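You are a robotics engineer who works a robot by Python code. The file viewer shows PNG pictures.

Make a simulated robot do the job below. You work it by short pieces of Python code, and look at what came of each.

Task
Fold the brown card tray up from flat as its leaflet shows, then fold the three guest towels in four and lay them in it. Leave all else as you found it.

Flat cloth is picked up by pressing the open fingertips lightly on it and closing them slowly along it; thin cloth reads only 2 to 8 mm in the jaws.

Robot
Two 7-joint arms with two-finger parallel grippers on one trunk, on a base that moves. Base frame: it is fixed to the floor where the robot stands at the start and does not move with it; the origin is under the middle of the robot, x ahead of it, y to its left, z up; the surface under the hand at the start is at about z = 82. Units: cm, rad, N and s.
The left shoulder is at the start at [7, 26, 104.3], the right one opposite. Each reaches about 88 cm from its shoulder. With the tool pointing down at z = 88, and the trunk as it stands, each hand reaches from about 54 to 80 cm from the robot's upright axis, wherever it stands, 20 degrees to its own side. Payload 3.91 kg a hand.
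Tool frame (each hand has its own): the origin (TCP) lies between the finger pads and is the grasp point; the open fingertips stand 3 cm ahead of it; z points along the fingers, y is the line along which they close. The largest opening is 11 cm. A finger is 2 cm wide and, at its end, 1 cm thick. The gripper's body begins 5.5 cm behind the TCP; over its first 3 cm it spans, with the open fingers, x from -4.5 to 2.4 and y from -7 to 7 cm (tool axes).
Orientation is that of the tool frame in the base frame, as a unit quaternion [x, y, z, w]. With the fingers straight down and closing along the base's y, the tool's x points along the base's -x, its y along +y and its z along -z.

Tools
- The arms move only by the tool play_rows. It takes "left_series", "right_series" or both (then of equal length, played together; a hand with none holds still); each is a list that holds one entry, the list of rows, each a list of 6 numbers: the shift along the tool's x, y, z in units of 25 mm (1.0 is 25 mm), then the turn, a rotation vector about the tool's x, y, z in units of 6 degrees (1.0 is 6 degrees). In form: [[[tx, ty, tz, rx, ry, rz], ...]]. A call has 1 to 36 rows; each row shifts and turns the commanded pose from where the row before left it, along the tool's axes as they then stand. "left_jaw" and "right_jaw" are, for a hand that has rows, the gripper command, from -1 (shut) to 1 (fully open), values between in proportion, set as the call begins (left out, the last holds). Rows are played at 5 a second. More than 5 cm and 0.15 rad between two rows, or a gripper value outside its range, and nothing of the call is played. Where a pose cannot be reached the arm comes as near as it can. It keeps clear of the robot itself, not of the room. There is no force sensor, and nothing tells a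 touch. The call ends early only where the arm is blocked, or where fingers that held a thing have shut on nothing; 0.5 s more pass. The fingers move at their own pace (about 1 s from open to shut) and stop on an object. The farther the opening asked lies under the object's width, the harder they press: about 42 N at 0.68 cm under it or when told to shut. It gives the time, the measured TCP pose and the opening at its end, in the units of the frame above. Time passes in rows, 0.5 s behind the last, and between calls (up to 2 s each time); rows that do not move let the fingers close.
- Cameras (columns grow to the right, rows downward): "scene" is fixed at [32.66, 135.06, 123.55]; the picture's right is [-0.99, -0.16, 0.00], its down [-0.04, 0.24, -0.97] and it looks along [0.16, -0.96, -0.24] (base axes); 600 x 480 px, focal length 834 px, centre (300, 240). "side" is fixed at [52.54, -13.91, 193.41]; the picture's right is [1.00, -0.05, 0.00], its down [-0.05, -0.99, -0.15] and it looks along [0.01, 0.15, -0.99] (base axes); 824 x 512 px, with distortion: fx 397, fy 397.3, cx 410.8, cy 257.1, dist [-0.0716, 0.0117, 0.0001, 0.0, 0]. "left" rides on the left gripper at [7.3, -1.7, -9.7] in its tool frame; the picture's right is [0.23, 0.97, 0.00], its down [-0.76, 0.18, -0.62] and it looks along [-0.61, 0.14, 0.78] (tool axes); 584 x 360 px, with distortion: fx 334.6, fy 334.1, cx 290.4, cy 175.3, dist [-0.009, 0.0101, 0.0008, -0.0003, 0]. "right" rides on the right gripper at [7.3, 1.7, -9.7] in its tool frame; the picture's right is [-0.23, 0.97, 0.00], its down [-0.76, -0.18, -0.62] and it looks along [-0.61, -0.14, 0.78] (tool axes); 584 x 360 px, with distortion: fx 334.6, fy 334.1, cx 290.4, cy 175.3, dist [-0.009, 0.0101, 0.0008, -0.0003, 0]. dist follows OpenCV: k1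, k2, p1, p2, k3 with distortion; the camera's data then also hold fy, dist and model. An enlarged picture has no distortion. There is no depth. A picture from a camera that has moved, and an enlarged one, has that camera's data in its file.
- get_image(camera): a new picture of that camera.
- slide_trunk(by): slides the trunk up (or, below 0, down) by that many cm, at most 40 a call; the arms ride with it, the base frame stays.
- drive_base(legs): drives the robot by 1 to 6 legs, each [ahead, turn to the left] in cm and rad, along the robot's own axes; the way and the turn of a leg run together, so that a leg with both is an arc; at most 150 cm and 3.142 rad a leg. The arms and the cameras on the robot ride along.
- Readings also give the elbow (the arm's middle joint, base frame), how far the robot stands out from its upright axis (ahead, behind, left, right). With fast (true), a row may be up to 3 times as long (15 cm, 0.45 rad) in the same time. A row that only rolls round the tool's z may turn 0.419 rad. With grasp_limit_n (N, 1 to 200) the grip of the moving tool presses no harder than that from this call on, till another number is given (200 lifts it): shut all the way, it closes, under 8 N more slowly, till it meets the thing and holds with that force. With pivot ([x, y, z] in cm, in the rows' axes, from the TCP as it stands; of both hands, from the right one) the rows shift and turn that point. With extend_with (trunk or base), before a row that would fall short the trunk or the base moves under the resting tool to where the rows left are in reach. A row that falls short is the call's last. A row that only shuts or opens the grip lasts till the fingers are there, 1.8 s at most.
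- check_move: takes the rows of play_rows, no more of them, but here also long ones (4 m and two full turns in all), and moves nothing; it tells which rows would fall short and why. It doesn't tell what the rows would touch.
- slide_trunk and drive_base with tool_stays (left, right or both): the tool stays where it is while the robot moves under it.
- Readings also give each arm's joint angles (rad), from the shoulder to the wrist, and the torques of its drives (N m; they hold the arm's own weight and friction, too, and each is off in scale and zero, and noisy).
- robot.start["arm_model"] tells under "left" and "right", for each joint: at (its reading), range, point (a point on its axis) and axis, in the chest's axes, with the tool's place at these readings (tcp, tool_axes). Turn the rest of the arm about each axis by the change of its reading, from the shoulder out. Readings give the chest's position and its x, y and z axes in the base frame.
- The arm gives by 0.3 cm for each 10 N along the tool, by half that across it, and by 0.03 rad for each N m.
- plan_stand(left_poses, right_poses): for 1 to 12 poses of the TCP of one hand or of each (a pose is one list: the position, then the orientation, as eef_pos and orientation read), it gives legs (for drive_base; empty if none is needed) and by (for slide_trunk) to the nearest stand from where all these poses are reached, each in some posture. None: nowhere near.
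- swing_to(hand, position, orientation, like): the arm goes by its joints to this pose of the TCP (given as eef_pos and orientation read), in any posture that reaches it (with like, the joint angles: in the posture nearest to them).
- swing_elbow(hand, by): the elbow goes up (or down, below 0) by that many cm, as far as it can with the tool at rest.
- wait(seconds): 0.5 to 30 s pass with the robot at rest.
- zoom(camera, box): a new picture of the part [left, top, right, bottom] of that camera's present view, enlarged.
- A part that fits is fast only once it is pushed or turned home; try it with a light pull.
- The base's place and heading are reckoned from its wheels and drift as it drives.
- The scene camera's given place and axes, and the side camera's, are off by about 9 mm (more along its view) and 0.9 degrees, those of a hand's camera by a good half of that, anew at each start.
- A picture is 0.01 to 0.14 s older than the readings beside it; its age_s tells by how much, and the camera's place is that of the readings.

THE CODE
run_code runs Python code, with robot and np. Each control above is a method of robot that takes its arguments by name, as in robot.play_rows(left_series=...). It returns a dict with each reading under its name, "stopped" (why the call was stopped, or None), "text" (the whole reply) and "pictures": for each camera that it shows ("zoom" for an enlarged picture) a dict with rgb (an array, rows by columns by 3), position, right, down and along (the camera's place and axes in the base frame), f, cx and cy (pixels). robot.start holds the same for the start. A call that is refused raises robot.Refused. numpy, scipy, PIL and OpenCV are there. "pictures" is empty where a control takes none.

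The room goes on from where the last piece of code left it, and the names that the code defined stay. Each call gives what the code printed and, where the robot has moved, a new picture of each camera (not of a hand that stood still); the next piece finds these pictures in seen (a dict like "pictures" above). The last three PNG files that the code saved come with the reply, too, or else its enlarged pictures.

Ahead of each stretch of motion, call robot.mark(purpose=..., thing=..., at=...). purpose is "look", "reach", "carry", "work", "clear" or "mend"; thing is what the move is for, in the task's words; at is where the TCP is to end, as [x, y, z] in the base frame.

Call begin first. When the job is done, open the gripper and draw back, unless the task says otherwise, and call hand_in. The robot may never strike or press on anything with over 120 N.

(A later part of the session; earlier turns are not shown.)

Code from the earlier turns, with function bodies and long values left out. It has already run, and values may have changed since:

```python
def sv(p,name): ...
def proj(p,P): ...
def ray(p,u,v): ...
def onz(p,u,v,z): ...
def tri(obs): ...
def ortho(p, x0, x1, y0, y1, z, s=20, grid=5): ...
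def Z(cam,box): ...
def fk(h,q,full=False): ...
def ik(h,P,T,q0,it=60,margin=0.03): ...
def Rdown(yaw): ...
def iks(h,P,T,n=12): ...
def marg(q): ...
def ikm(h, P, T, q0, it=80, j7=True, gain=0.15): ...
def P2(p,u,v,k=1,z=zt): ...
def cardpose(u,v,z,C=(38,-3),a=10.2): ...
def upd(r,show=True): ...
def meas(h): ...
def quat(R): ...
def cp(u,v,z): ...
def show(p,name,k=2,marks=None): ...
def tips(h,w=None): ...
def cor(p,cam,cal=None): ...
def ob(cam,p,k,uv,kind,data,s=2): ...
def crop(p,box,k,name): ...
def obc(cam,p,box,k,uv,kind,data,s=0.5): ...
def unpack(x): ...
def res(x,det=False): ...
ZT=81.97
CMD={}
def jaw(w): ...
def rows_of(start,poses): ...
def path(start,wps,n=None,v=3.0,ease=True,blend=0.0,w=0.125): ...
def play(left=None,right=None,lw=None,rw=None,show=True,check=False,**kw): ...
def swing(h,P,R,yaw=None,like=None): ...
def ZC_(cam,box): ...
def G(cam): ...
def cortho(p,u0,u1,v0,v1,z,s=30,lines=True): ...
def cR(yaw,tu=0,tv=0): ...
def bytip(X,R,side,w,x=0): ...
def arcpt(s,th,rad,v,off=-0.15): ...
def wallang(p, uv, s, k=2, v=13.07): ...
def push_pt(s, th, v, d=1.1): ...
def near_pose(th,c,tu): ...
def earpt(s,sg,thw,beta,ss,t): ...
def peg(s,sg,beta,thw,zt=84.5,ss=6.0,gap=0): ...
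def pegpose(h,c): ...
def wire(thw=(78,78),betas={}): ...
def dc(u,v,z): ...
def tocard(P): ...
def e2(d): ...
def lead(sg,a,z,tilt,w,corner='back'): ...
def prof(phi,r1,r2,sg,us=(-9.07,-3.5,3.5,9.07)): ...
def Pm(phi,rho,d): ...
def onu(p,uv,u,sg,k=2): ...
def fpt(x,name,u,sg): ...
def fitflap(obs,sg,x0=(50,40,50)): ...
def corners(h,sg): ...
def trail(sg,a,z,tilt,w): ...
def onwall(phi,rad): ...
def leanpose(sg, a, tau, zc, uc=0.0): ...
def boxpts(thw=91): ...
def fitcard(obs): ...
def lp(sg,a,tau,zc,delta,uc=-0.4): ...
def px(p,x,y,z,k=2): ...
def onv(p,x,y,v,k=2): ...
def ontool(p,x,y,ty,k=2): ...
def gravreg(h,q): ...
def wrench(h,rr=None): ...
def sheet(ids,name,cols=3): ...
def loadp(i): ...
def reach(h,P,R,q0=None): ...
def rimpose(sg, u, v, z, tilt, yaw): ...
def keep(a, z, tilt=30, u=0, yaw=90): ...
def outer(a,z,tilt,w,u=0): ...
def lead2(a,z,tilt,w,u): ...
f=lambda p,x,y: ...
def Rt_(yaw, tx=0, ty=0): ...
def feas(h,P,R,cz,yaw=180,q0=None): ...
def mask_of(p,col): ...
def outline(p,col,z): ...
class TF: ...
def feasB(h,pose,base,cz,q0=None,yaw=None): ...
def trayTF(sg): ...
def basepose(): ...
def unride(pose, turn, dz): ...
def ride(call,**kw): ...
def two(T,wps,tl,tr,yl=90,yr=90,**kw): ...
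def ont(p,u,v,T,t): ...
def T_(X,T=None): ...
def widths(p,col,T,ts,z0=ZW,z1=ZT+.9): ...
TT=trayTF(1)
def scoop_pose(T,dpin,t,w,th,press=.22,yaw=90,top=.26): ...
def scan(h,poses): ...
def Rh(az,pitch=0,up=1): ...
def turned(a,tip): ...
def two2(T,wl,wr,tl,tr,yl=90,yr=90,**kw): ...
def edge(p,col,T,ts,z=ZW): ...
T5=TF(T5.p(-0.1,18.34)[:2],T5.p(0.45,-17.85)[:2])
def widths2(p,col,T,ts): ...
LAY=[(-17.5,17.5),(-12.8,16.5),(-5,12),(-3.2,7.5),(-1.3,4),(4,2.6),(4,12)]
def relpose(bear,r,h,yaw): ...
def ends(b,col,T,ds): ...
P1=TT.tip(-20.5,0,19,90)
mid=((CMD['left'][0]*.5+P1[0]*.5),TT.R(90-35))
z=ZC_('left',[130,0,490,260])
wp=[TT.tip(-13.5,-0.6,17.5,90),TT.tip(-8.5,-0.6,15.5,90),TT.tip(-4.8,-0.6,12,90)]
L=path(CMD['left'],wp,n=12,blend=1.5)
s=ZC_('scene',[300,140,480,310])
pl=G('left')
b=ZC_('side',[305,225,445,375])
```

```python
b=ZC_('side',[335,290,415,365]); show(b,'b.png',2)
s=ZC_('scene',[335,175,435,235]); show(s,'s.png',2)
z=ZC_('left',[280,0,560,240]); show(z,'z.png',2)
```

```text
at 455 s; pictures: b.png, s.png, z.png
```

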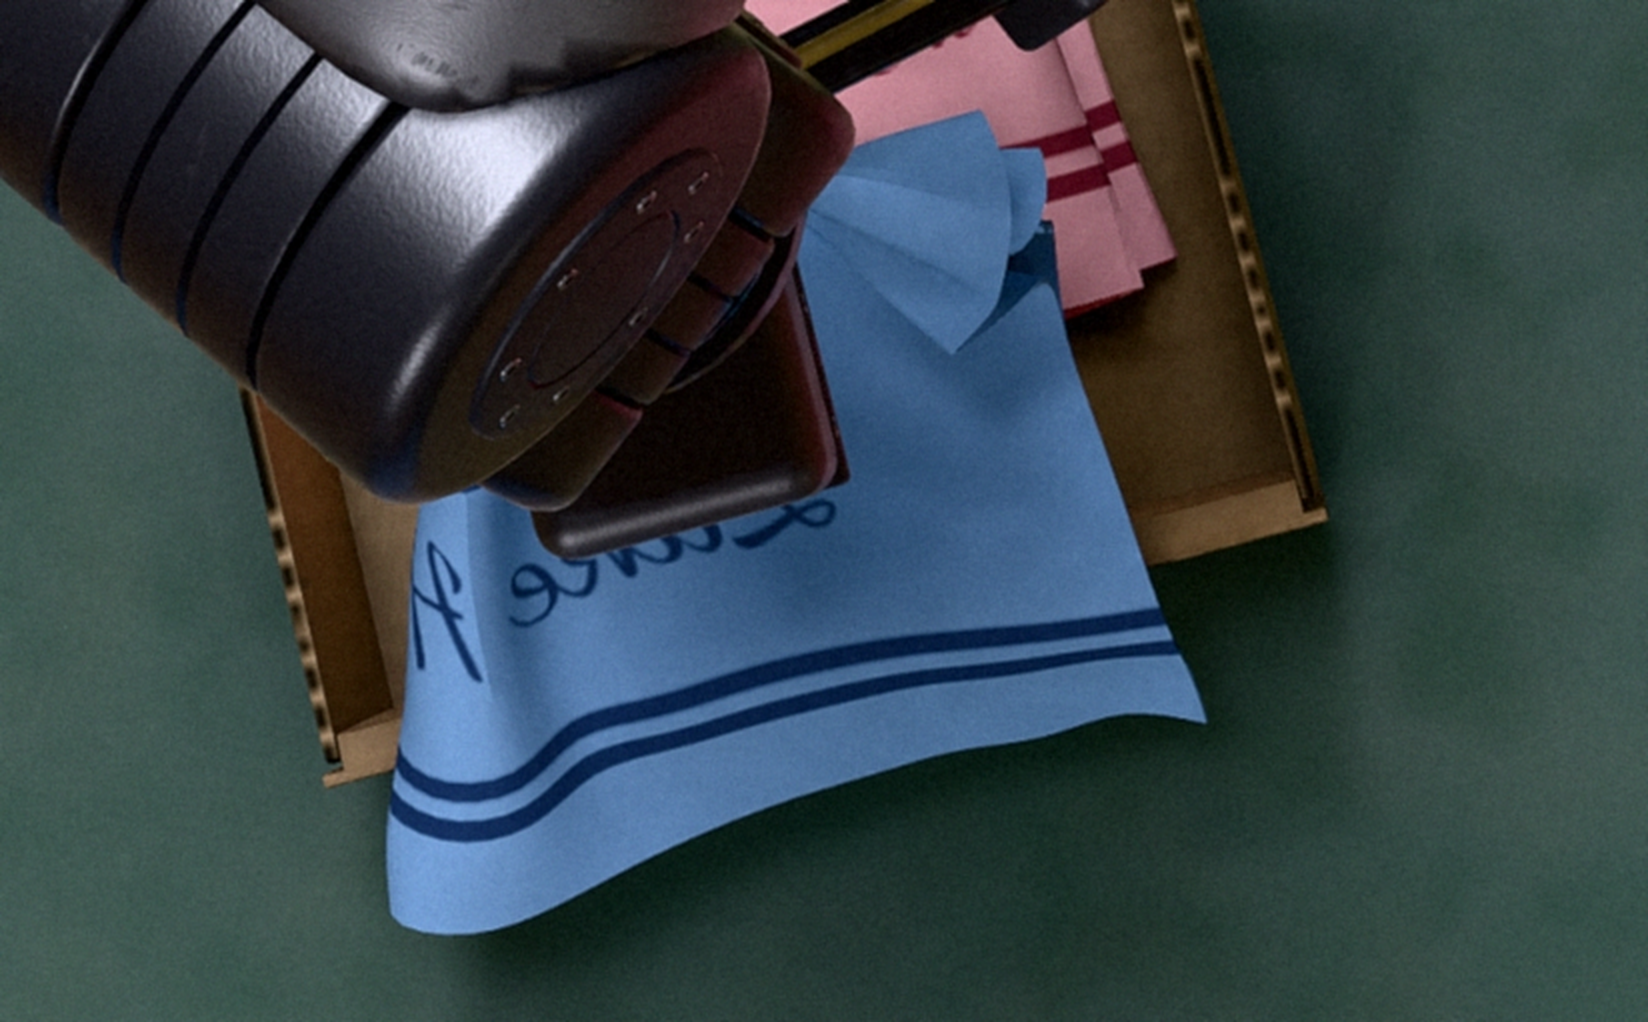

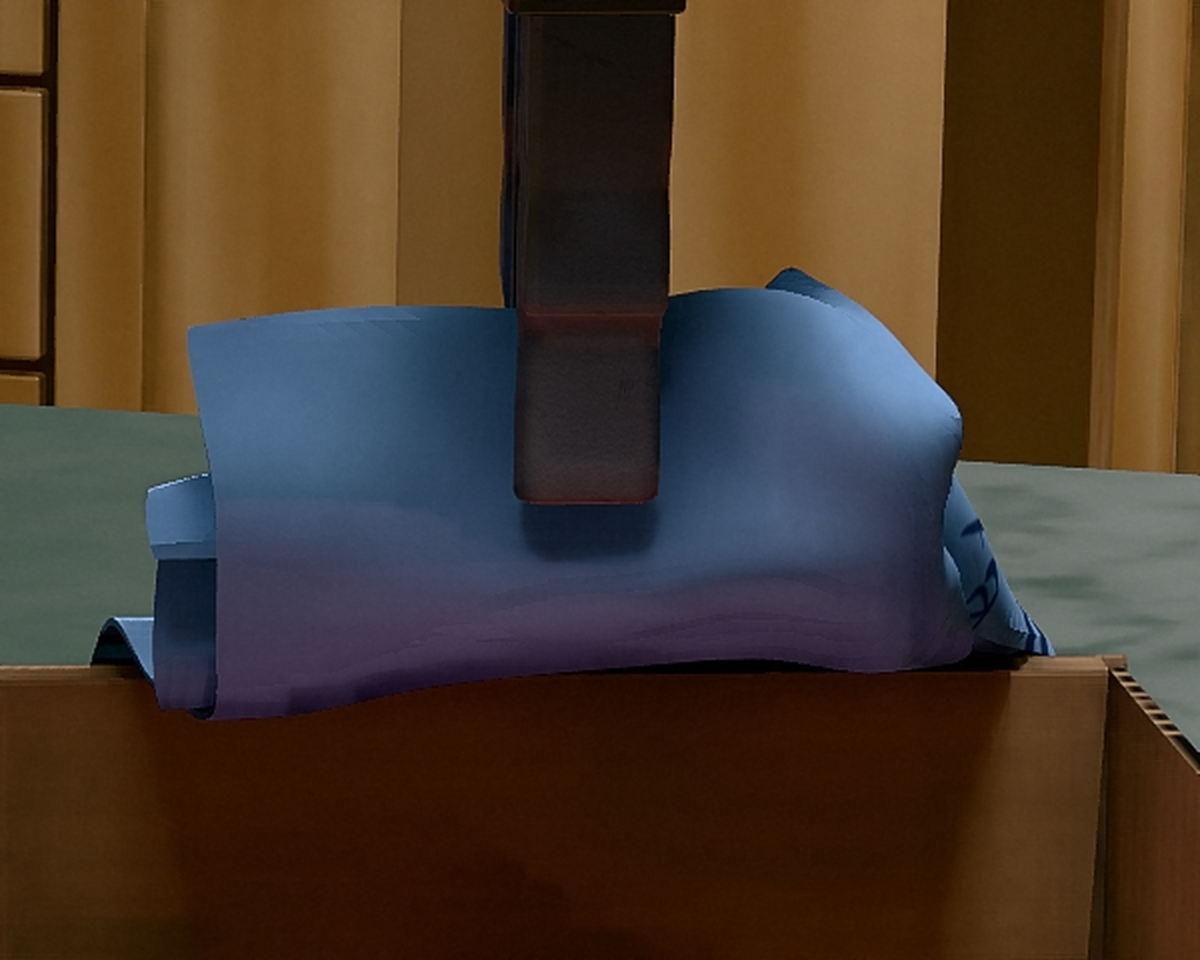

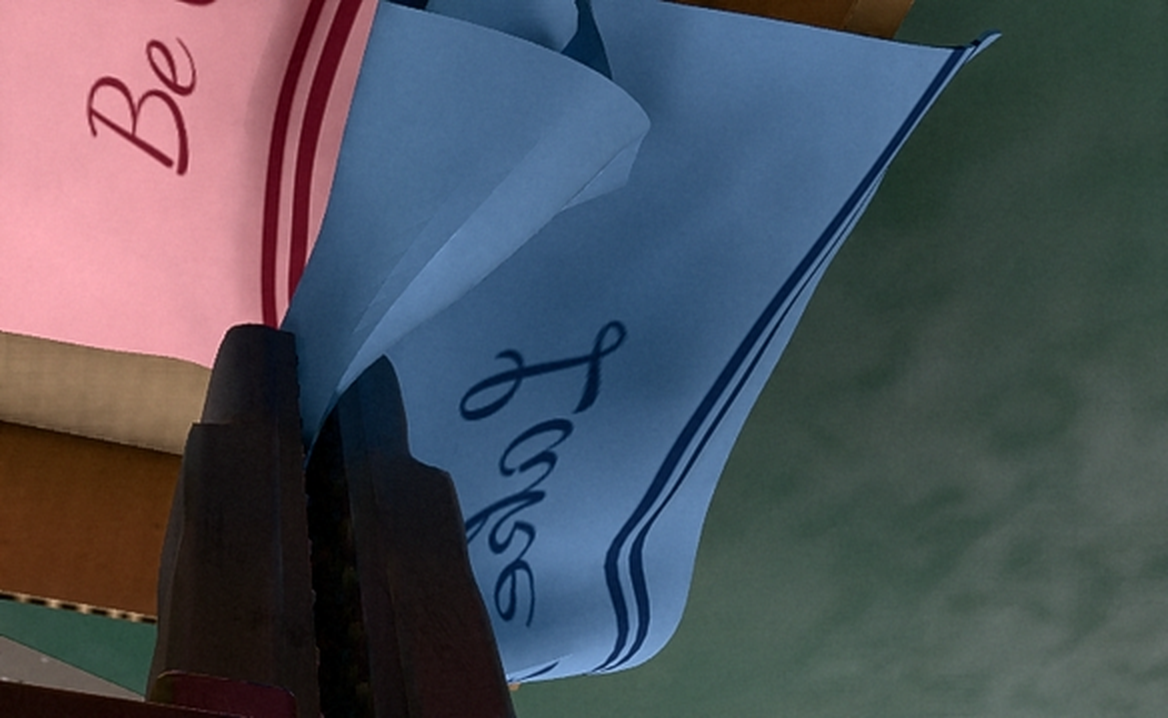

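```python
wp=[TT.tip(-1.5,-1.0,9,90,-3),TT.tip(1.5,-1.1,6,90,-7),TT.tip(5.0,-1.1,3.1,90,-12)]
L=path(CMD['left'],wp,n=12,blend=1.5)
play(L,check=True)
robot.mark(purpose='carry',thing='blue guest towel',at=list(map(float,L[-1][0])))
r=play(L)
s=ZC_('scene',[300,140,480,310]); show(s,'s.png',2)
pl=G('left'); show(pl,'l.png')
b=ZC_('side',[305,225,425,355]); show(b,'b.png',2)
```

```text
every row is in reach
t 457.8 stopped None
  left [39.43  0.19 88.12] [0.99, 0.101, 0.009, 0.102] w 0.37 q [ 1.702  0.426 -2.11   2.402 -1.005 -0.424  0.866] tau [13.62  0.42  6.01  1.77  0.32 -0.26 -0.1 ]
  right [ 22.18 -46.8  104.66] [0.918, 0.397, 0.005, -0.005] w 8.99 q [ 2.271  0.951 -2.117  2.363 -1.314  0.305 -1.442] tau [13.44 -6.27  6.51  0.45  0.05 -0.07  0.04]
  TEXT: ["left joints allow a turn about the tool's z of: [3.84, -2.094]"]
   left rows 12 meas-cmd [-0.399 -0.02   0.116] [0.215 0.206 0.274]
at 458 s; pictures: scene, left, side, s.png, l.png, b.png
```

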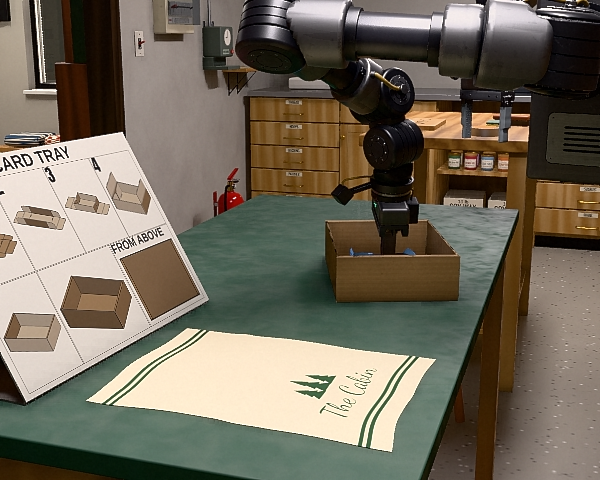

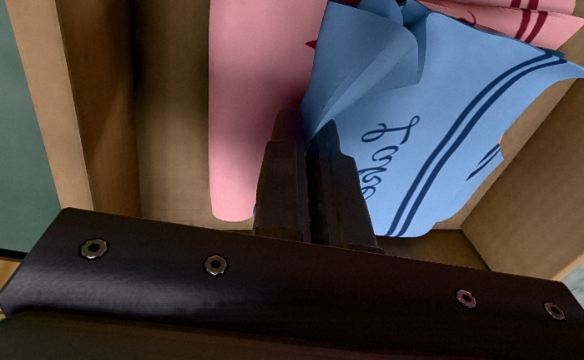

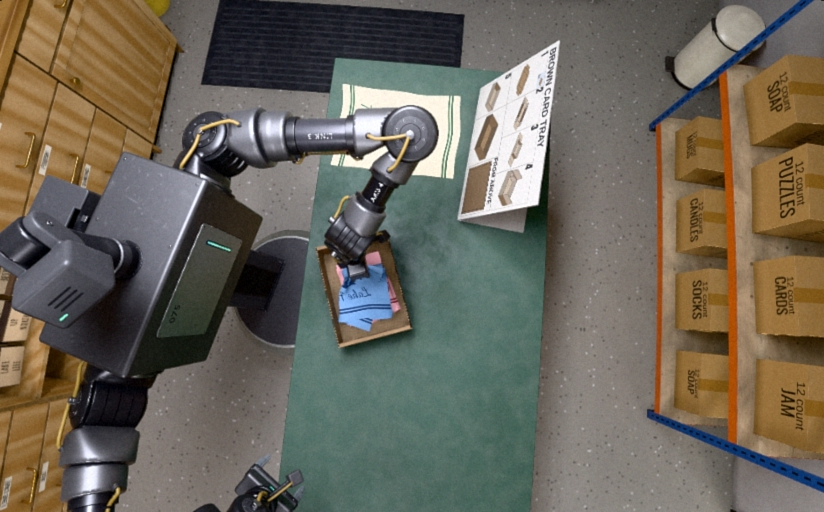

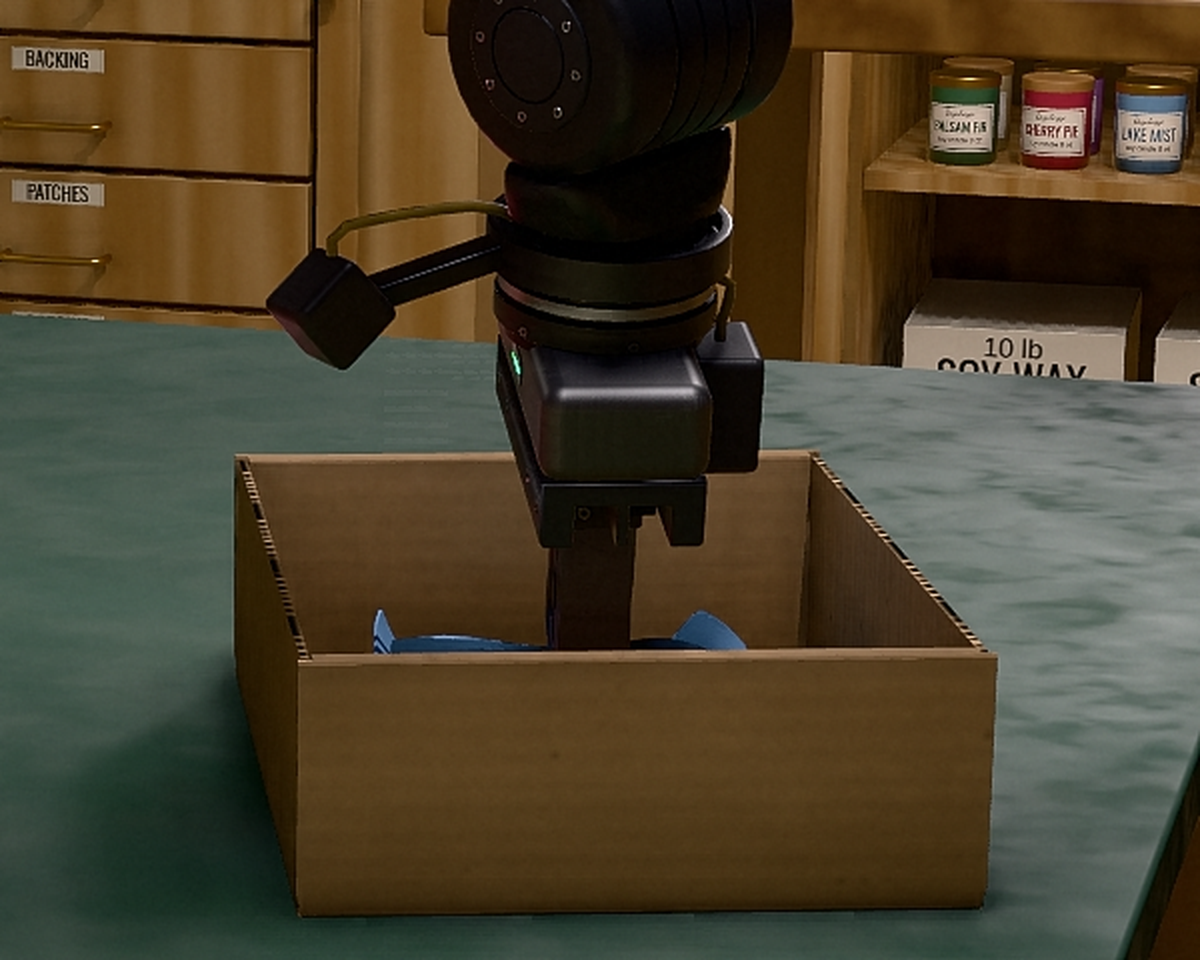

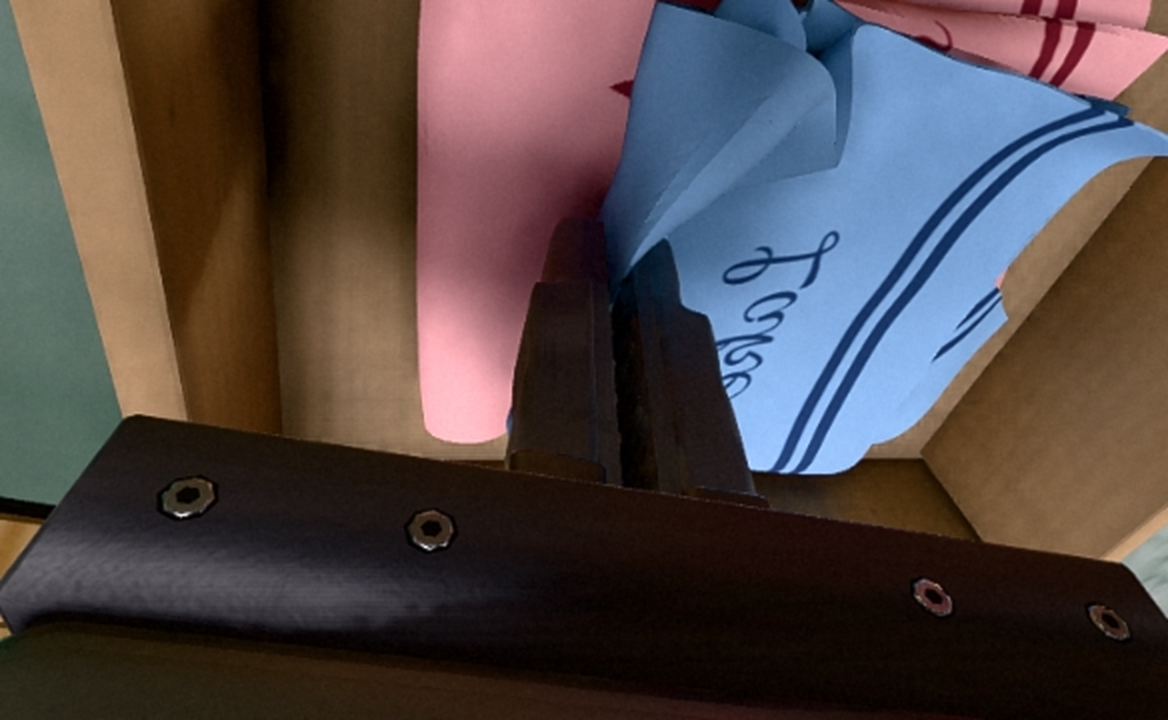

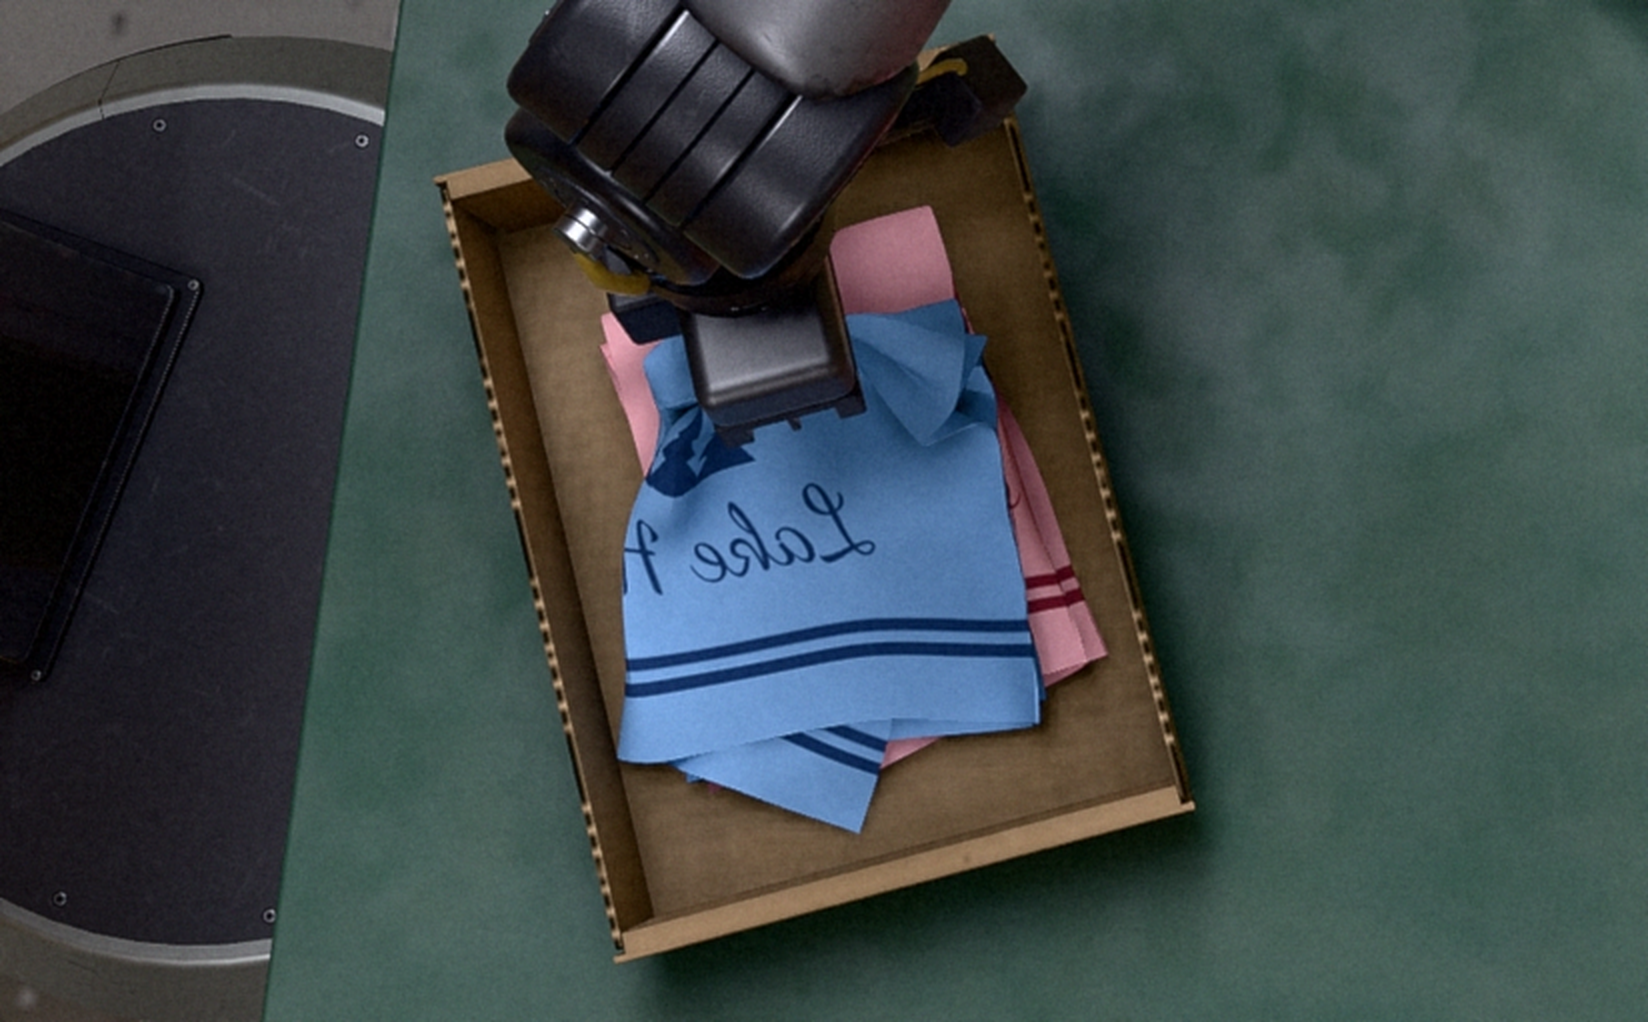

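```python
wp=[TT.tip(0.5,-1.0,8.5,90,-6),TT.tip(-4.5,-0.6,14.5,90,0),TT.tip(-5.5,-0.6,20,85,0),TT.tip(-6,-3,26.5,60,0)]
L=path(CMD['left'],wp,n=16,blend=2)
play(L,check=True)
robot.mark(purpose='mend',thing='blue guest towel',at=list(map(float,L[-1][0])))
r=play(L)
s=ZC_('scene',[300,90,480,310]); show(s,'s.png',2)
b=ZC_('side',[305,225,425,355]); show(b,'b.png',1)
```

```text
every row is in reach
t 461.3 stopped None
  left [ 43.66 -11.01 111.49] [0.987, -0.16, -0.001, -0.002] w 0.37 q [ 2.232  0.173 -1.887  1.93  -1.155  0.546  0.271] tau [14.34  2.54  6.84 -2.78 -0.05 -0.07 -0.05]
  right [ 22.18 -46.8  104.66] [0.918, 0.397, 0.005, -0.005] w 8.99 q [ 2.272  0.951 -2.115  2.361 -1.314  0.307 -1.442] tau [13.81 -5.98  6.44  0.4   0.05 -0.05  0.05]
  TEXT: ["left joints allow a turn about the tool's z of: [3.316, -2.793]"]
   left rows 16 meas-cmd [-0.322 -0.198  0.02 ] [0.245 0.076 0.224]
at 462 s; pictures: scene, left, side, s.png, b.png
```

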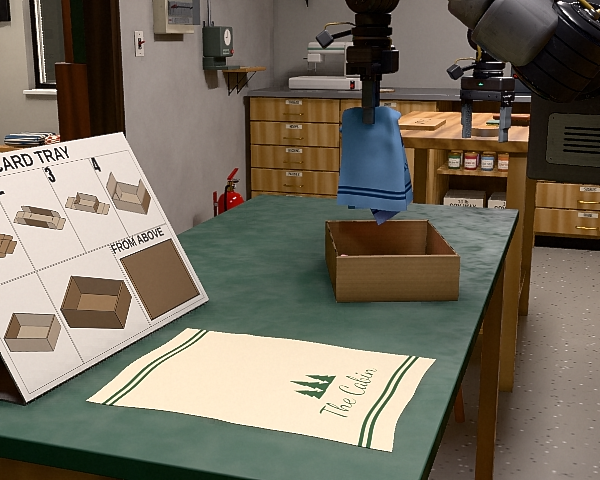

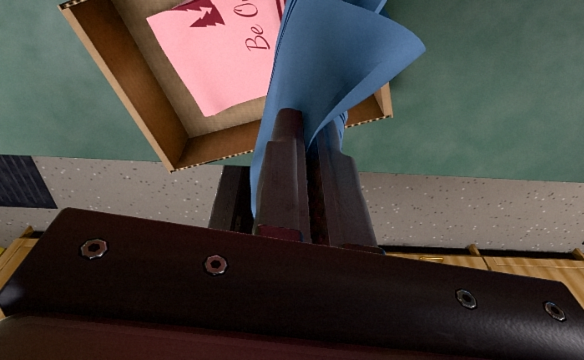

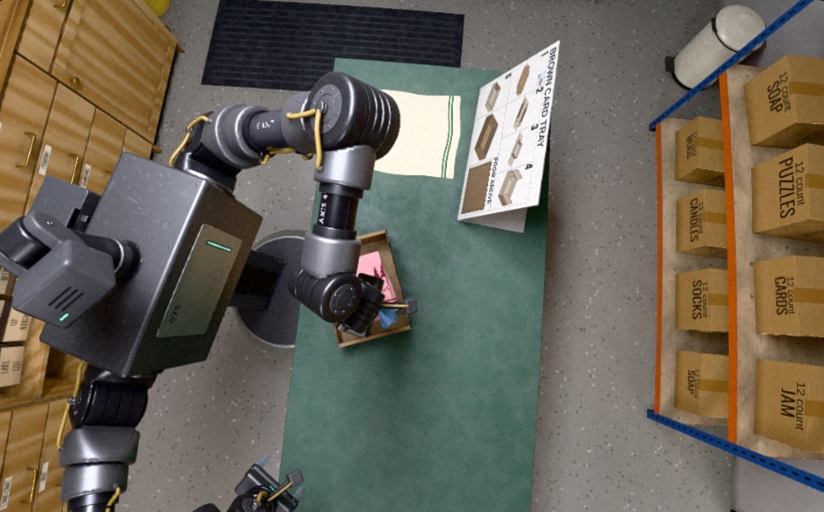

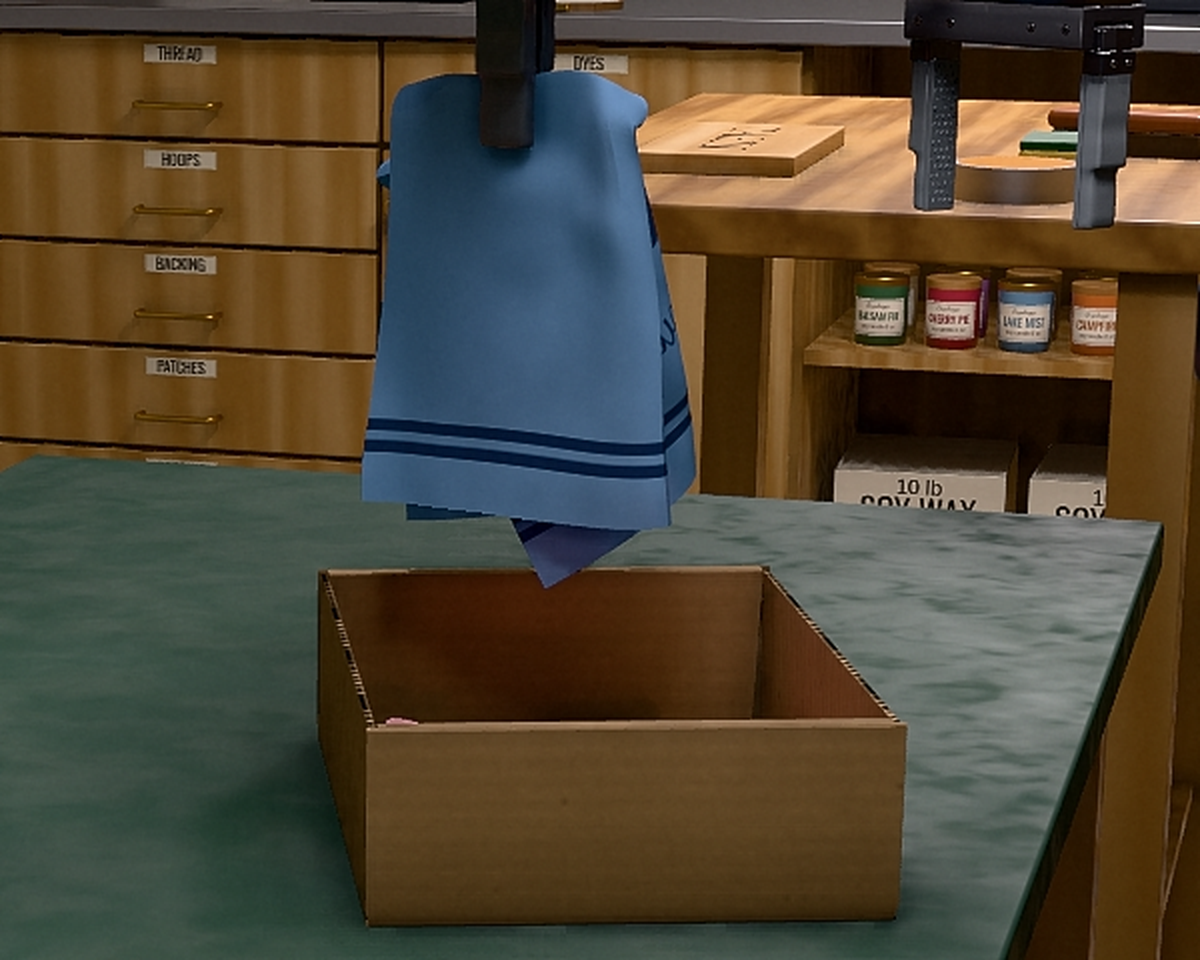

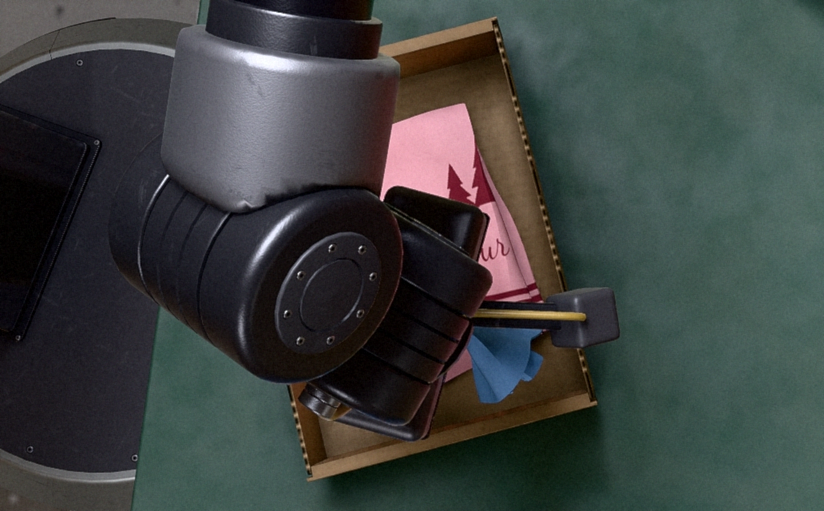

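```python
robot.mark(purpose='mend',thing='blue guest towel',at=list(map(float,T5.tip(2,3,2,180)[0])))
r=ride(robot.drive_base,legs=[[0,float(np.radians(-35))]])
print(T5.inv(CMD['left'][0]))
wp=[T5.tip(2,-15,18,182,0),T5.tip(2,-11,14,180,0),T5.tip(2,-6,10.5,180,0),T5.tip(2,-1,5.5,180,0),T5.tip(2,3.5,2,180,0)]
scan('left',wp)
L=path(CMD['left'],wp,n=22,blend=1.5)
t=play(L,check=True)
if t.startswith('every'):
    r=play(L)
    b=ZC_('side',[280,360,420,480]); show(b,'b.png',2)
    pl=G('left'); show(pl,'l.png')
```

```text
t 464.8 stopped None
  left [ 29.64 -33.91 111.46] [0.894, -0.448, -0.001, -0.002] w 0.37 q [ 2.232  0.175 -1.887  1.93  -1.155  0.546  0.271] tau [14.18  2.17  6.92 -3.17  0.06 -0.06 -0.1 ]
  right [ -8.47 -51.09 104.65] [0.995, 0.104, 0.006, -0.002] w 8.99 q [ 2.271  0.953 -2.115  2.361 -1.316  0.307 -1.443] tau [13.47 -6.28  6.4   0.52 -0.05 -0.06  0.08]
[0.15, 0.22, -1.003] [0.09, 0.0, 121.13]
[-2.665 -9.478]
['0.0/0.36/j2', '0.0/0.42/j2', '0.0/0.43/j5', '0.0/0.41/j5', '0.0/0.40/j5']
every row is in reach
t 469.8 stopped None
  left [ 41.56 -40.66  86.98] [-0.644, 0.765, 0.001, -0.001] w 0.37 q [ 1.742  0.166 -2.22   1.477 -0.963  0.223 -0.986] tau [18.75  1.28  6.34 -1.33  0.05 -0.2  -0.05]
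  right [ -8.52 -51.11 104.62] [0.995, 0.104, 0.006, -0.002] w 8.99 q [ 2.269  0.953 -2.115  2.361 -1.316  0.305 -1.443] tau [13.65 -6.37  6.53  0.49  0.02 -0.05  0.05]
  TEXT: ["left joints allow a turn about the tool's z of: [2.094, -4.189]"]
   left rows 22 meas-cmd [-0.376  0.211  0.01 ] [0.015 0.161 0.623]
at 470 s; pictures: scene, right, left, side, b.png, l.png
```

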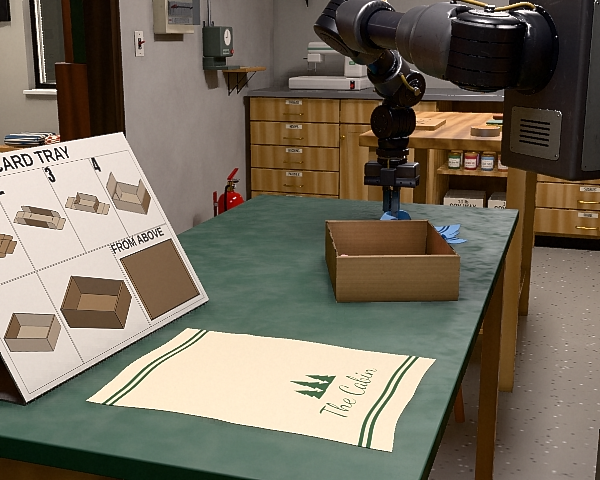

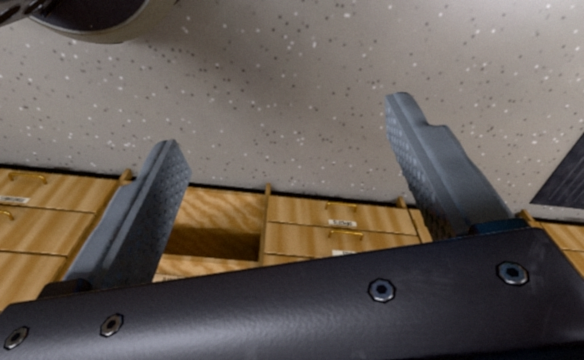

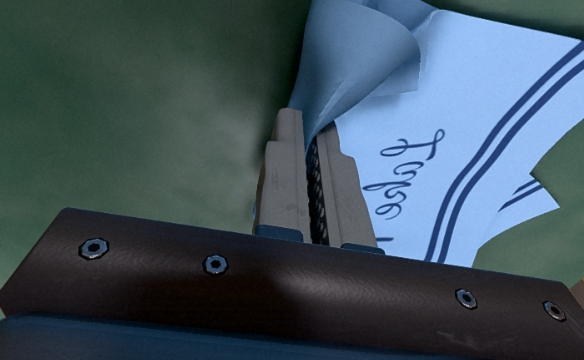

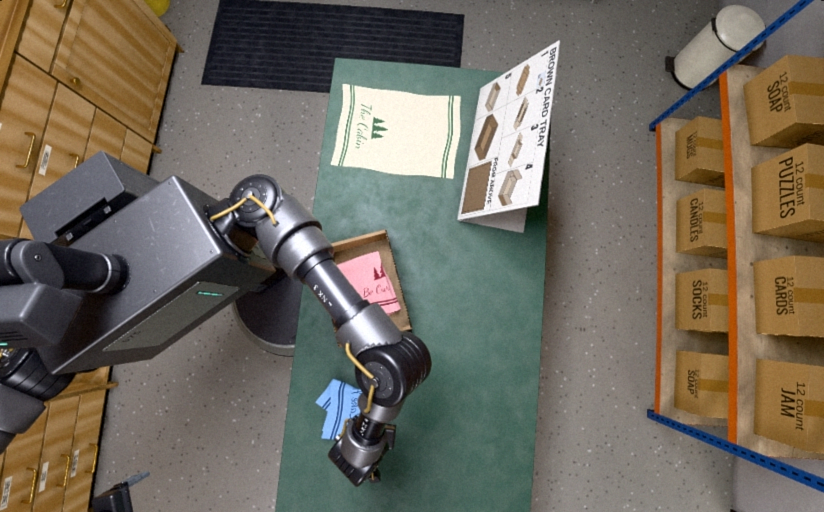

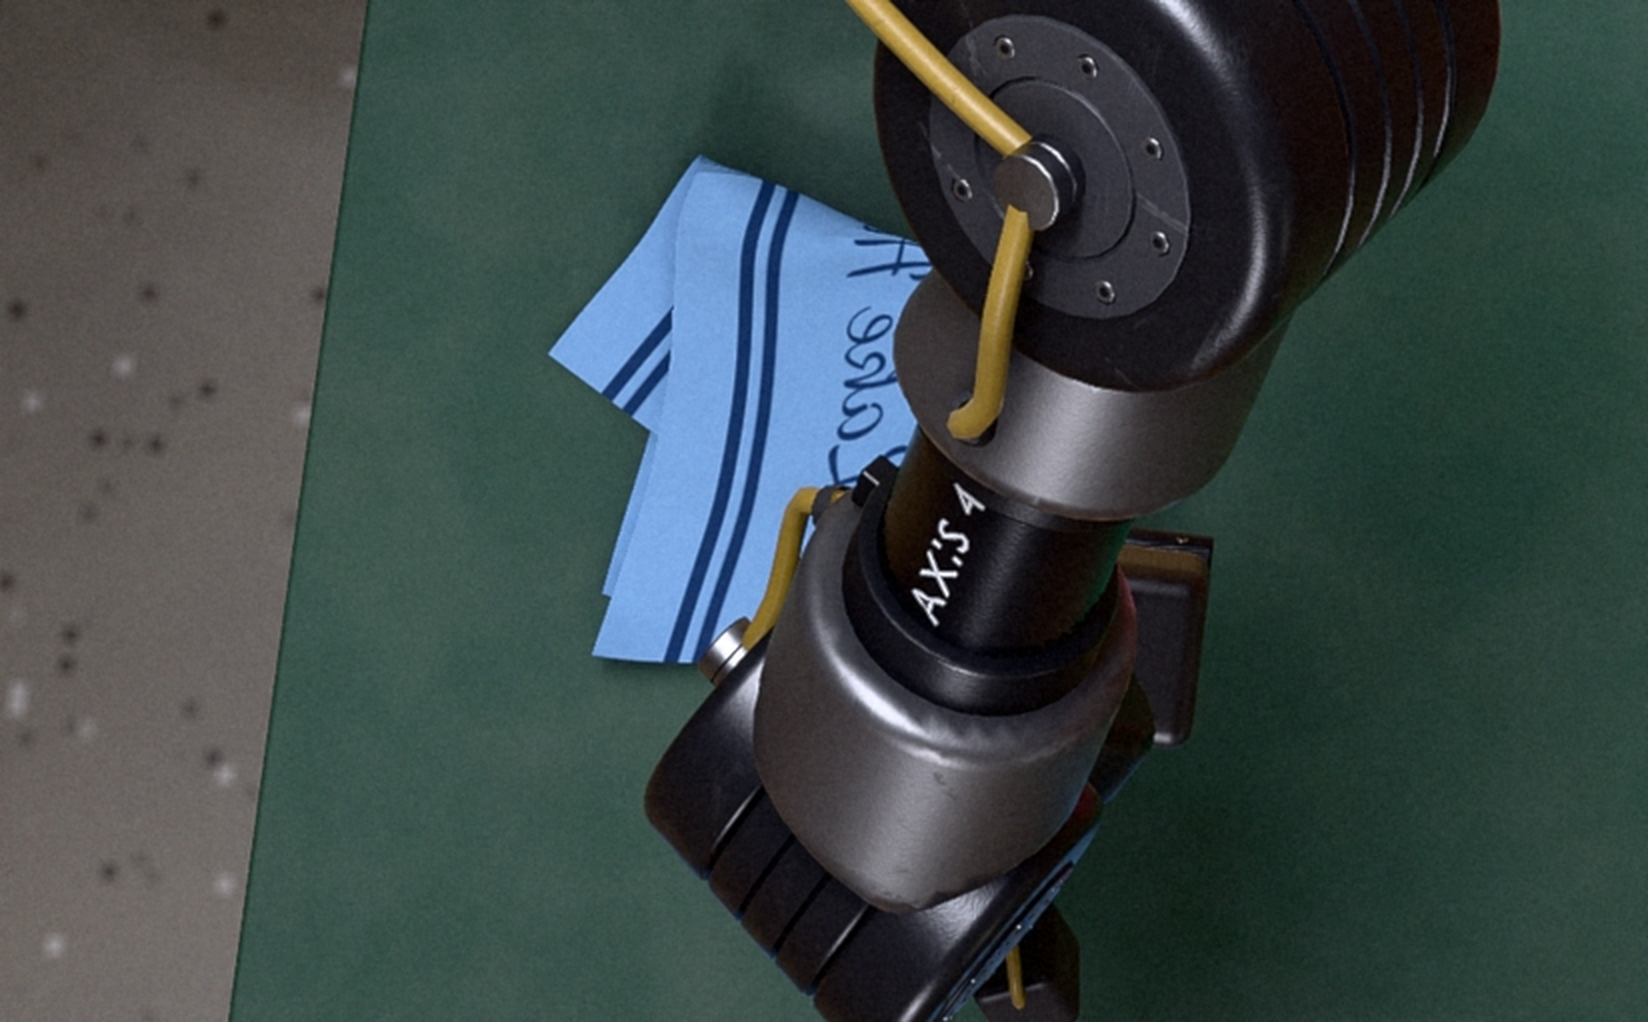

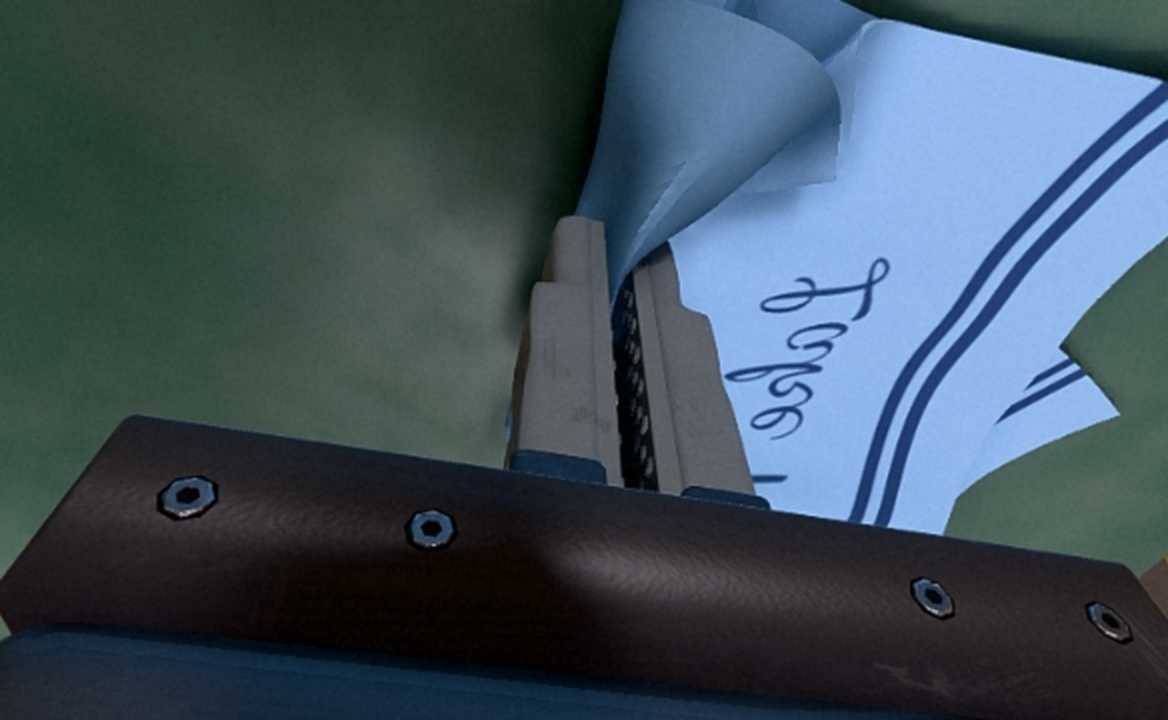

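```python
c0=onz(b,549/2,353/2,ZT+.4)[:2]; cl=onz(b,650/2,430/2,ZT+.5)[:2]; ce=onz(b,640/2,243/2,ZT+.5)[:2]
el=(cl-c0)/np.linalg.norm(cl-c0); ee=(ce-c0)/np.linalg.norm(ce-c0)
print(c0,T5.inv(c0),np.degrees(np.arctan2(el[1],el[0])),np.degrees(np.arctan2(ee[1],ee[0])), onz(pl,1119/2,414/2,ZT+.4))
# frame: long edge at d=0, cloth on +d, corner at t=0, inboard = -t
TC=TF(c0-el,c0+el); print(TC.a,TC.n,ee)
wp=[T5.tip(2,3.5,7,185,0),TC.tip(1.3,-1.3,7,90,1.5),TC.tip(1.3,-1.3,3.5,90,1.5)]
print(TC.a+90); scan('left',wp+[TC.tip(1.3,-1.3,0,90,1.5)])
L=[CMD['left']]*2+path(CMD['left'],wp,n=15,blend=2)
t=play(L,check=True)
```

```text
[ 24.899 -35.345] [ -0.347 -14.256] -38.506417567757374 46.7905652101279 [ 25.245 -35.109  82.37 ]
51.49358243224272 [0.623 0.783] [0.685 0.729]
141.4935824322427
['0.0/0.40/j5', '0.0/0.41/j2', '0.0/0.40/j2', '0.0/0.40/j2']
every row is in reach
at 470 s; pictures: scene, side
```

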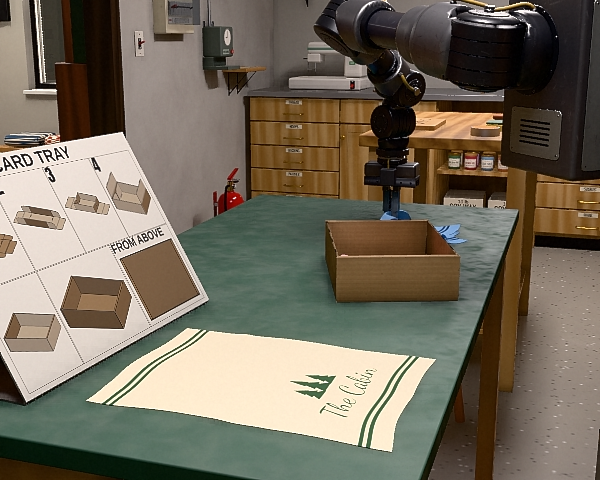

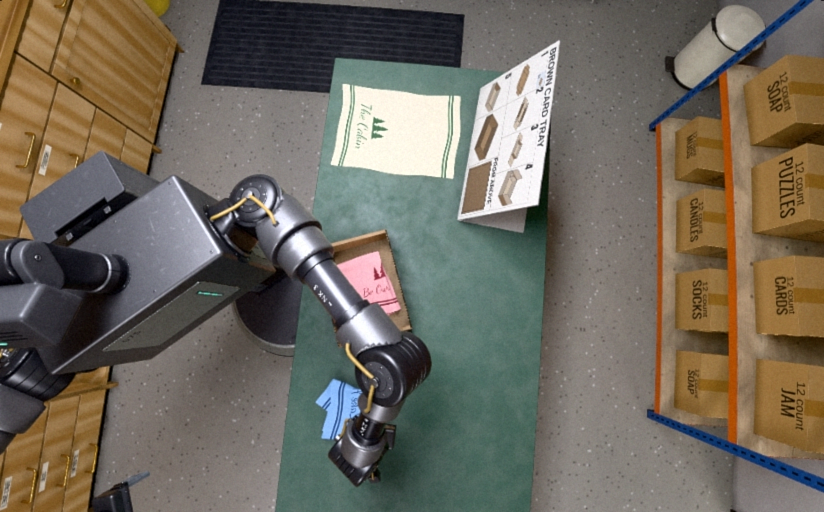

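```python
robot.mark(purpose='mend',thing='blue guest towel',at=list(map(float,L[-1][0])))
r=play(L,lw=3.4)
pl=G('left'); show(pl,'l.png',marks=[TC.p(d,t,.3) for d,t in [(0,0),(0,-2),(0,-4),(2,0),(4,0),(3,-.3),(3,-2.3),(4,-2.3)]])
b=ZC_('side',[280,360,420,480]); show(b,'b.png',1)
print(TC.inv(meas('left')[0]))
```

```text
t 474.0 stopped None
  left [ 26.27 -35.08  88.48] [0.944, -0.329, 0.006, -0.015] w 3.35 q [ 1.674  0.028 -1.948  1.815 -1.211  0.026  0.532] tau [16.26  1.04  7.86  0.04 -0.08 -0.11 -0.06]
  right [ -8.53 -51.12 104.62] [0.994, 0.105, 0.006, -0.002] w 8.99 q [ 2.269  0.953 -2.115  2.361 -1.316  0.305 -1.443] tau [13.76 -5.86  6.44  0.47  0.07 -0.1   0.04]
  TEXT: ["left joints allow a turn about the tool's z of: [3.665, -2.443]"]
   left rows 17 meas-cmd [-0.406  0.118  0.011] [ 0.222 -0.283  0.077]
[ 1.061 -0.908]
at 474 s; pictures: scene, left, side, l.png, b.png
```

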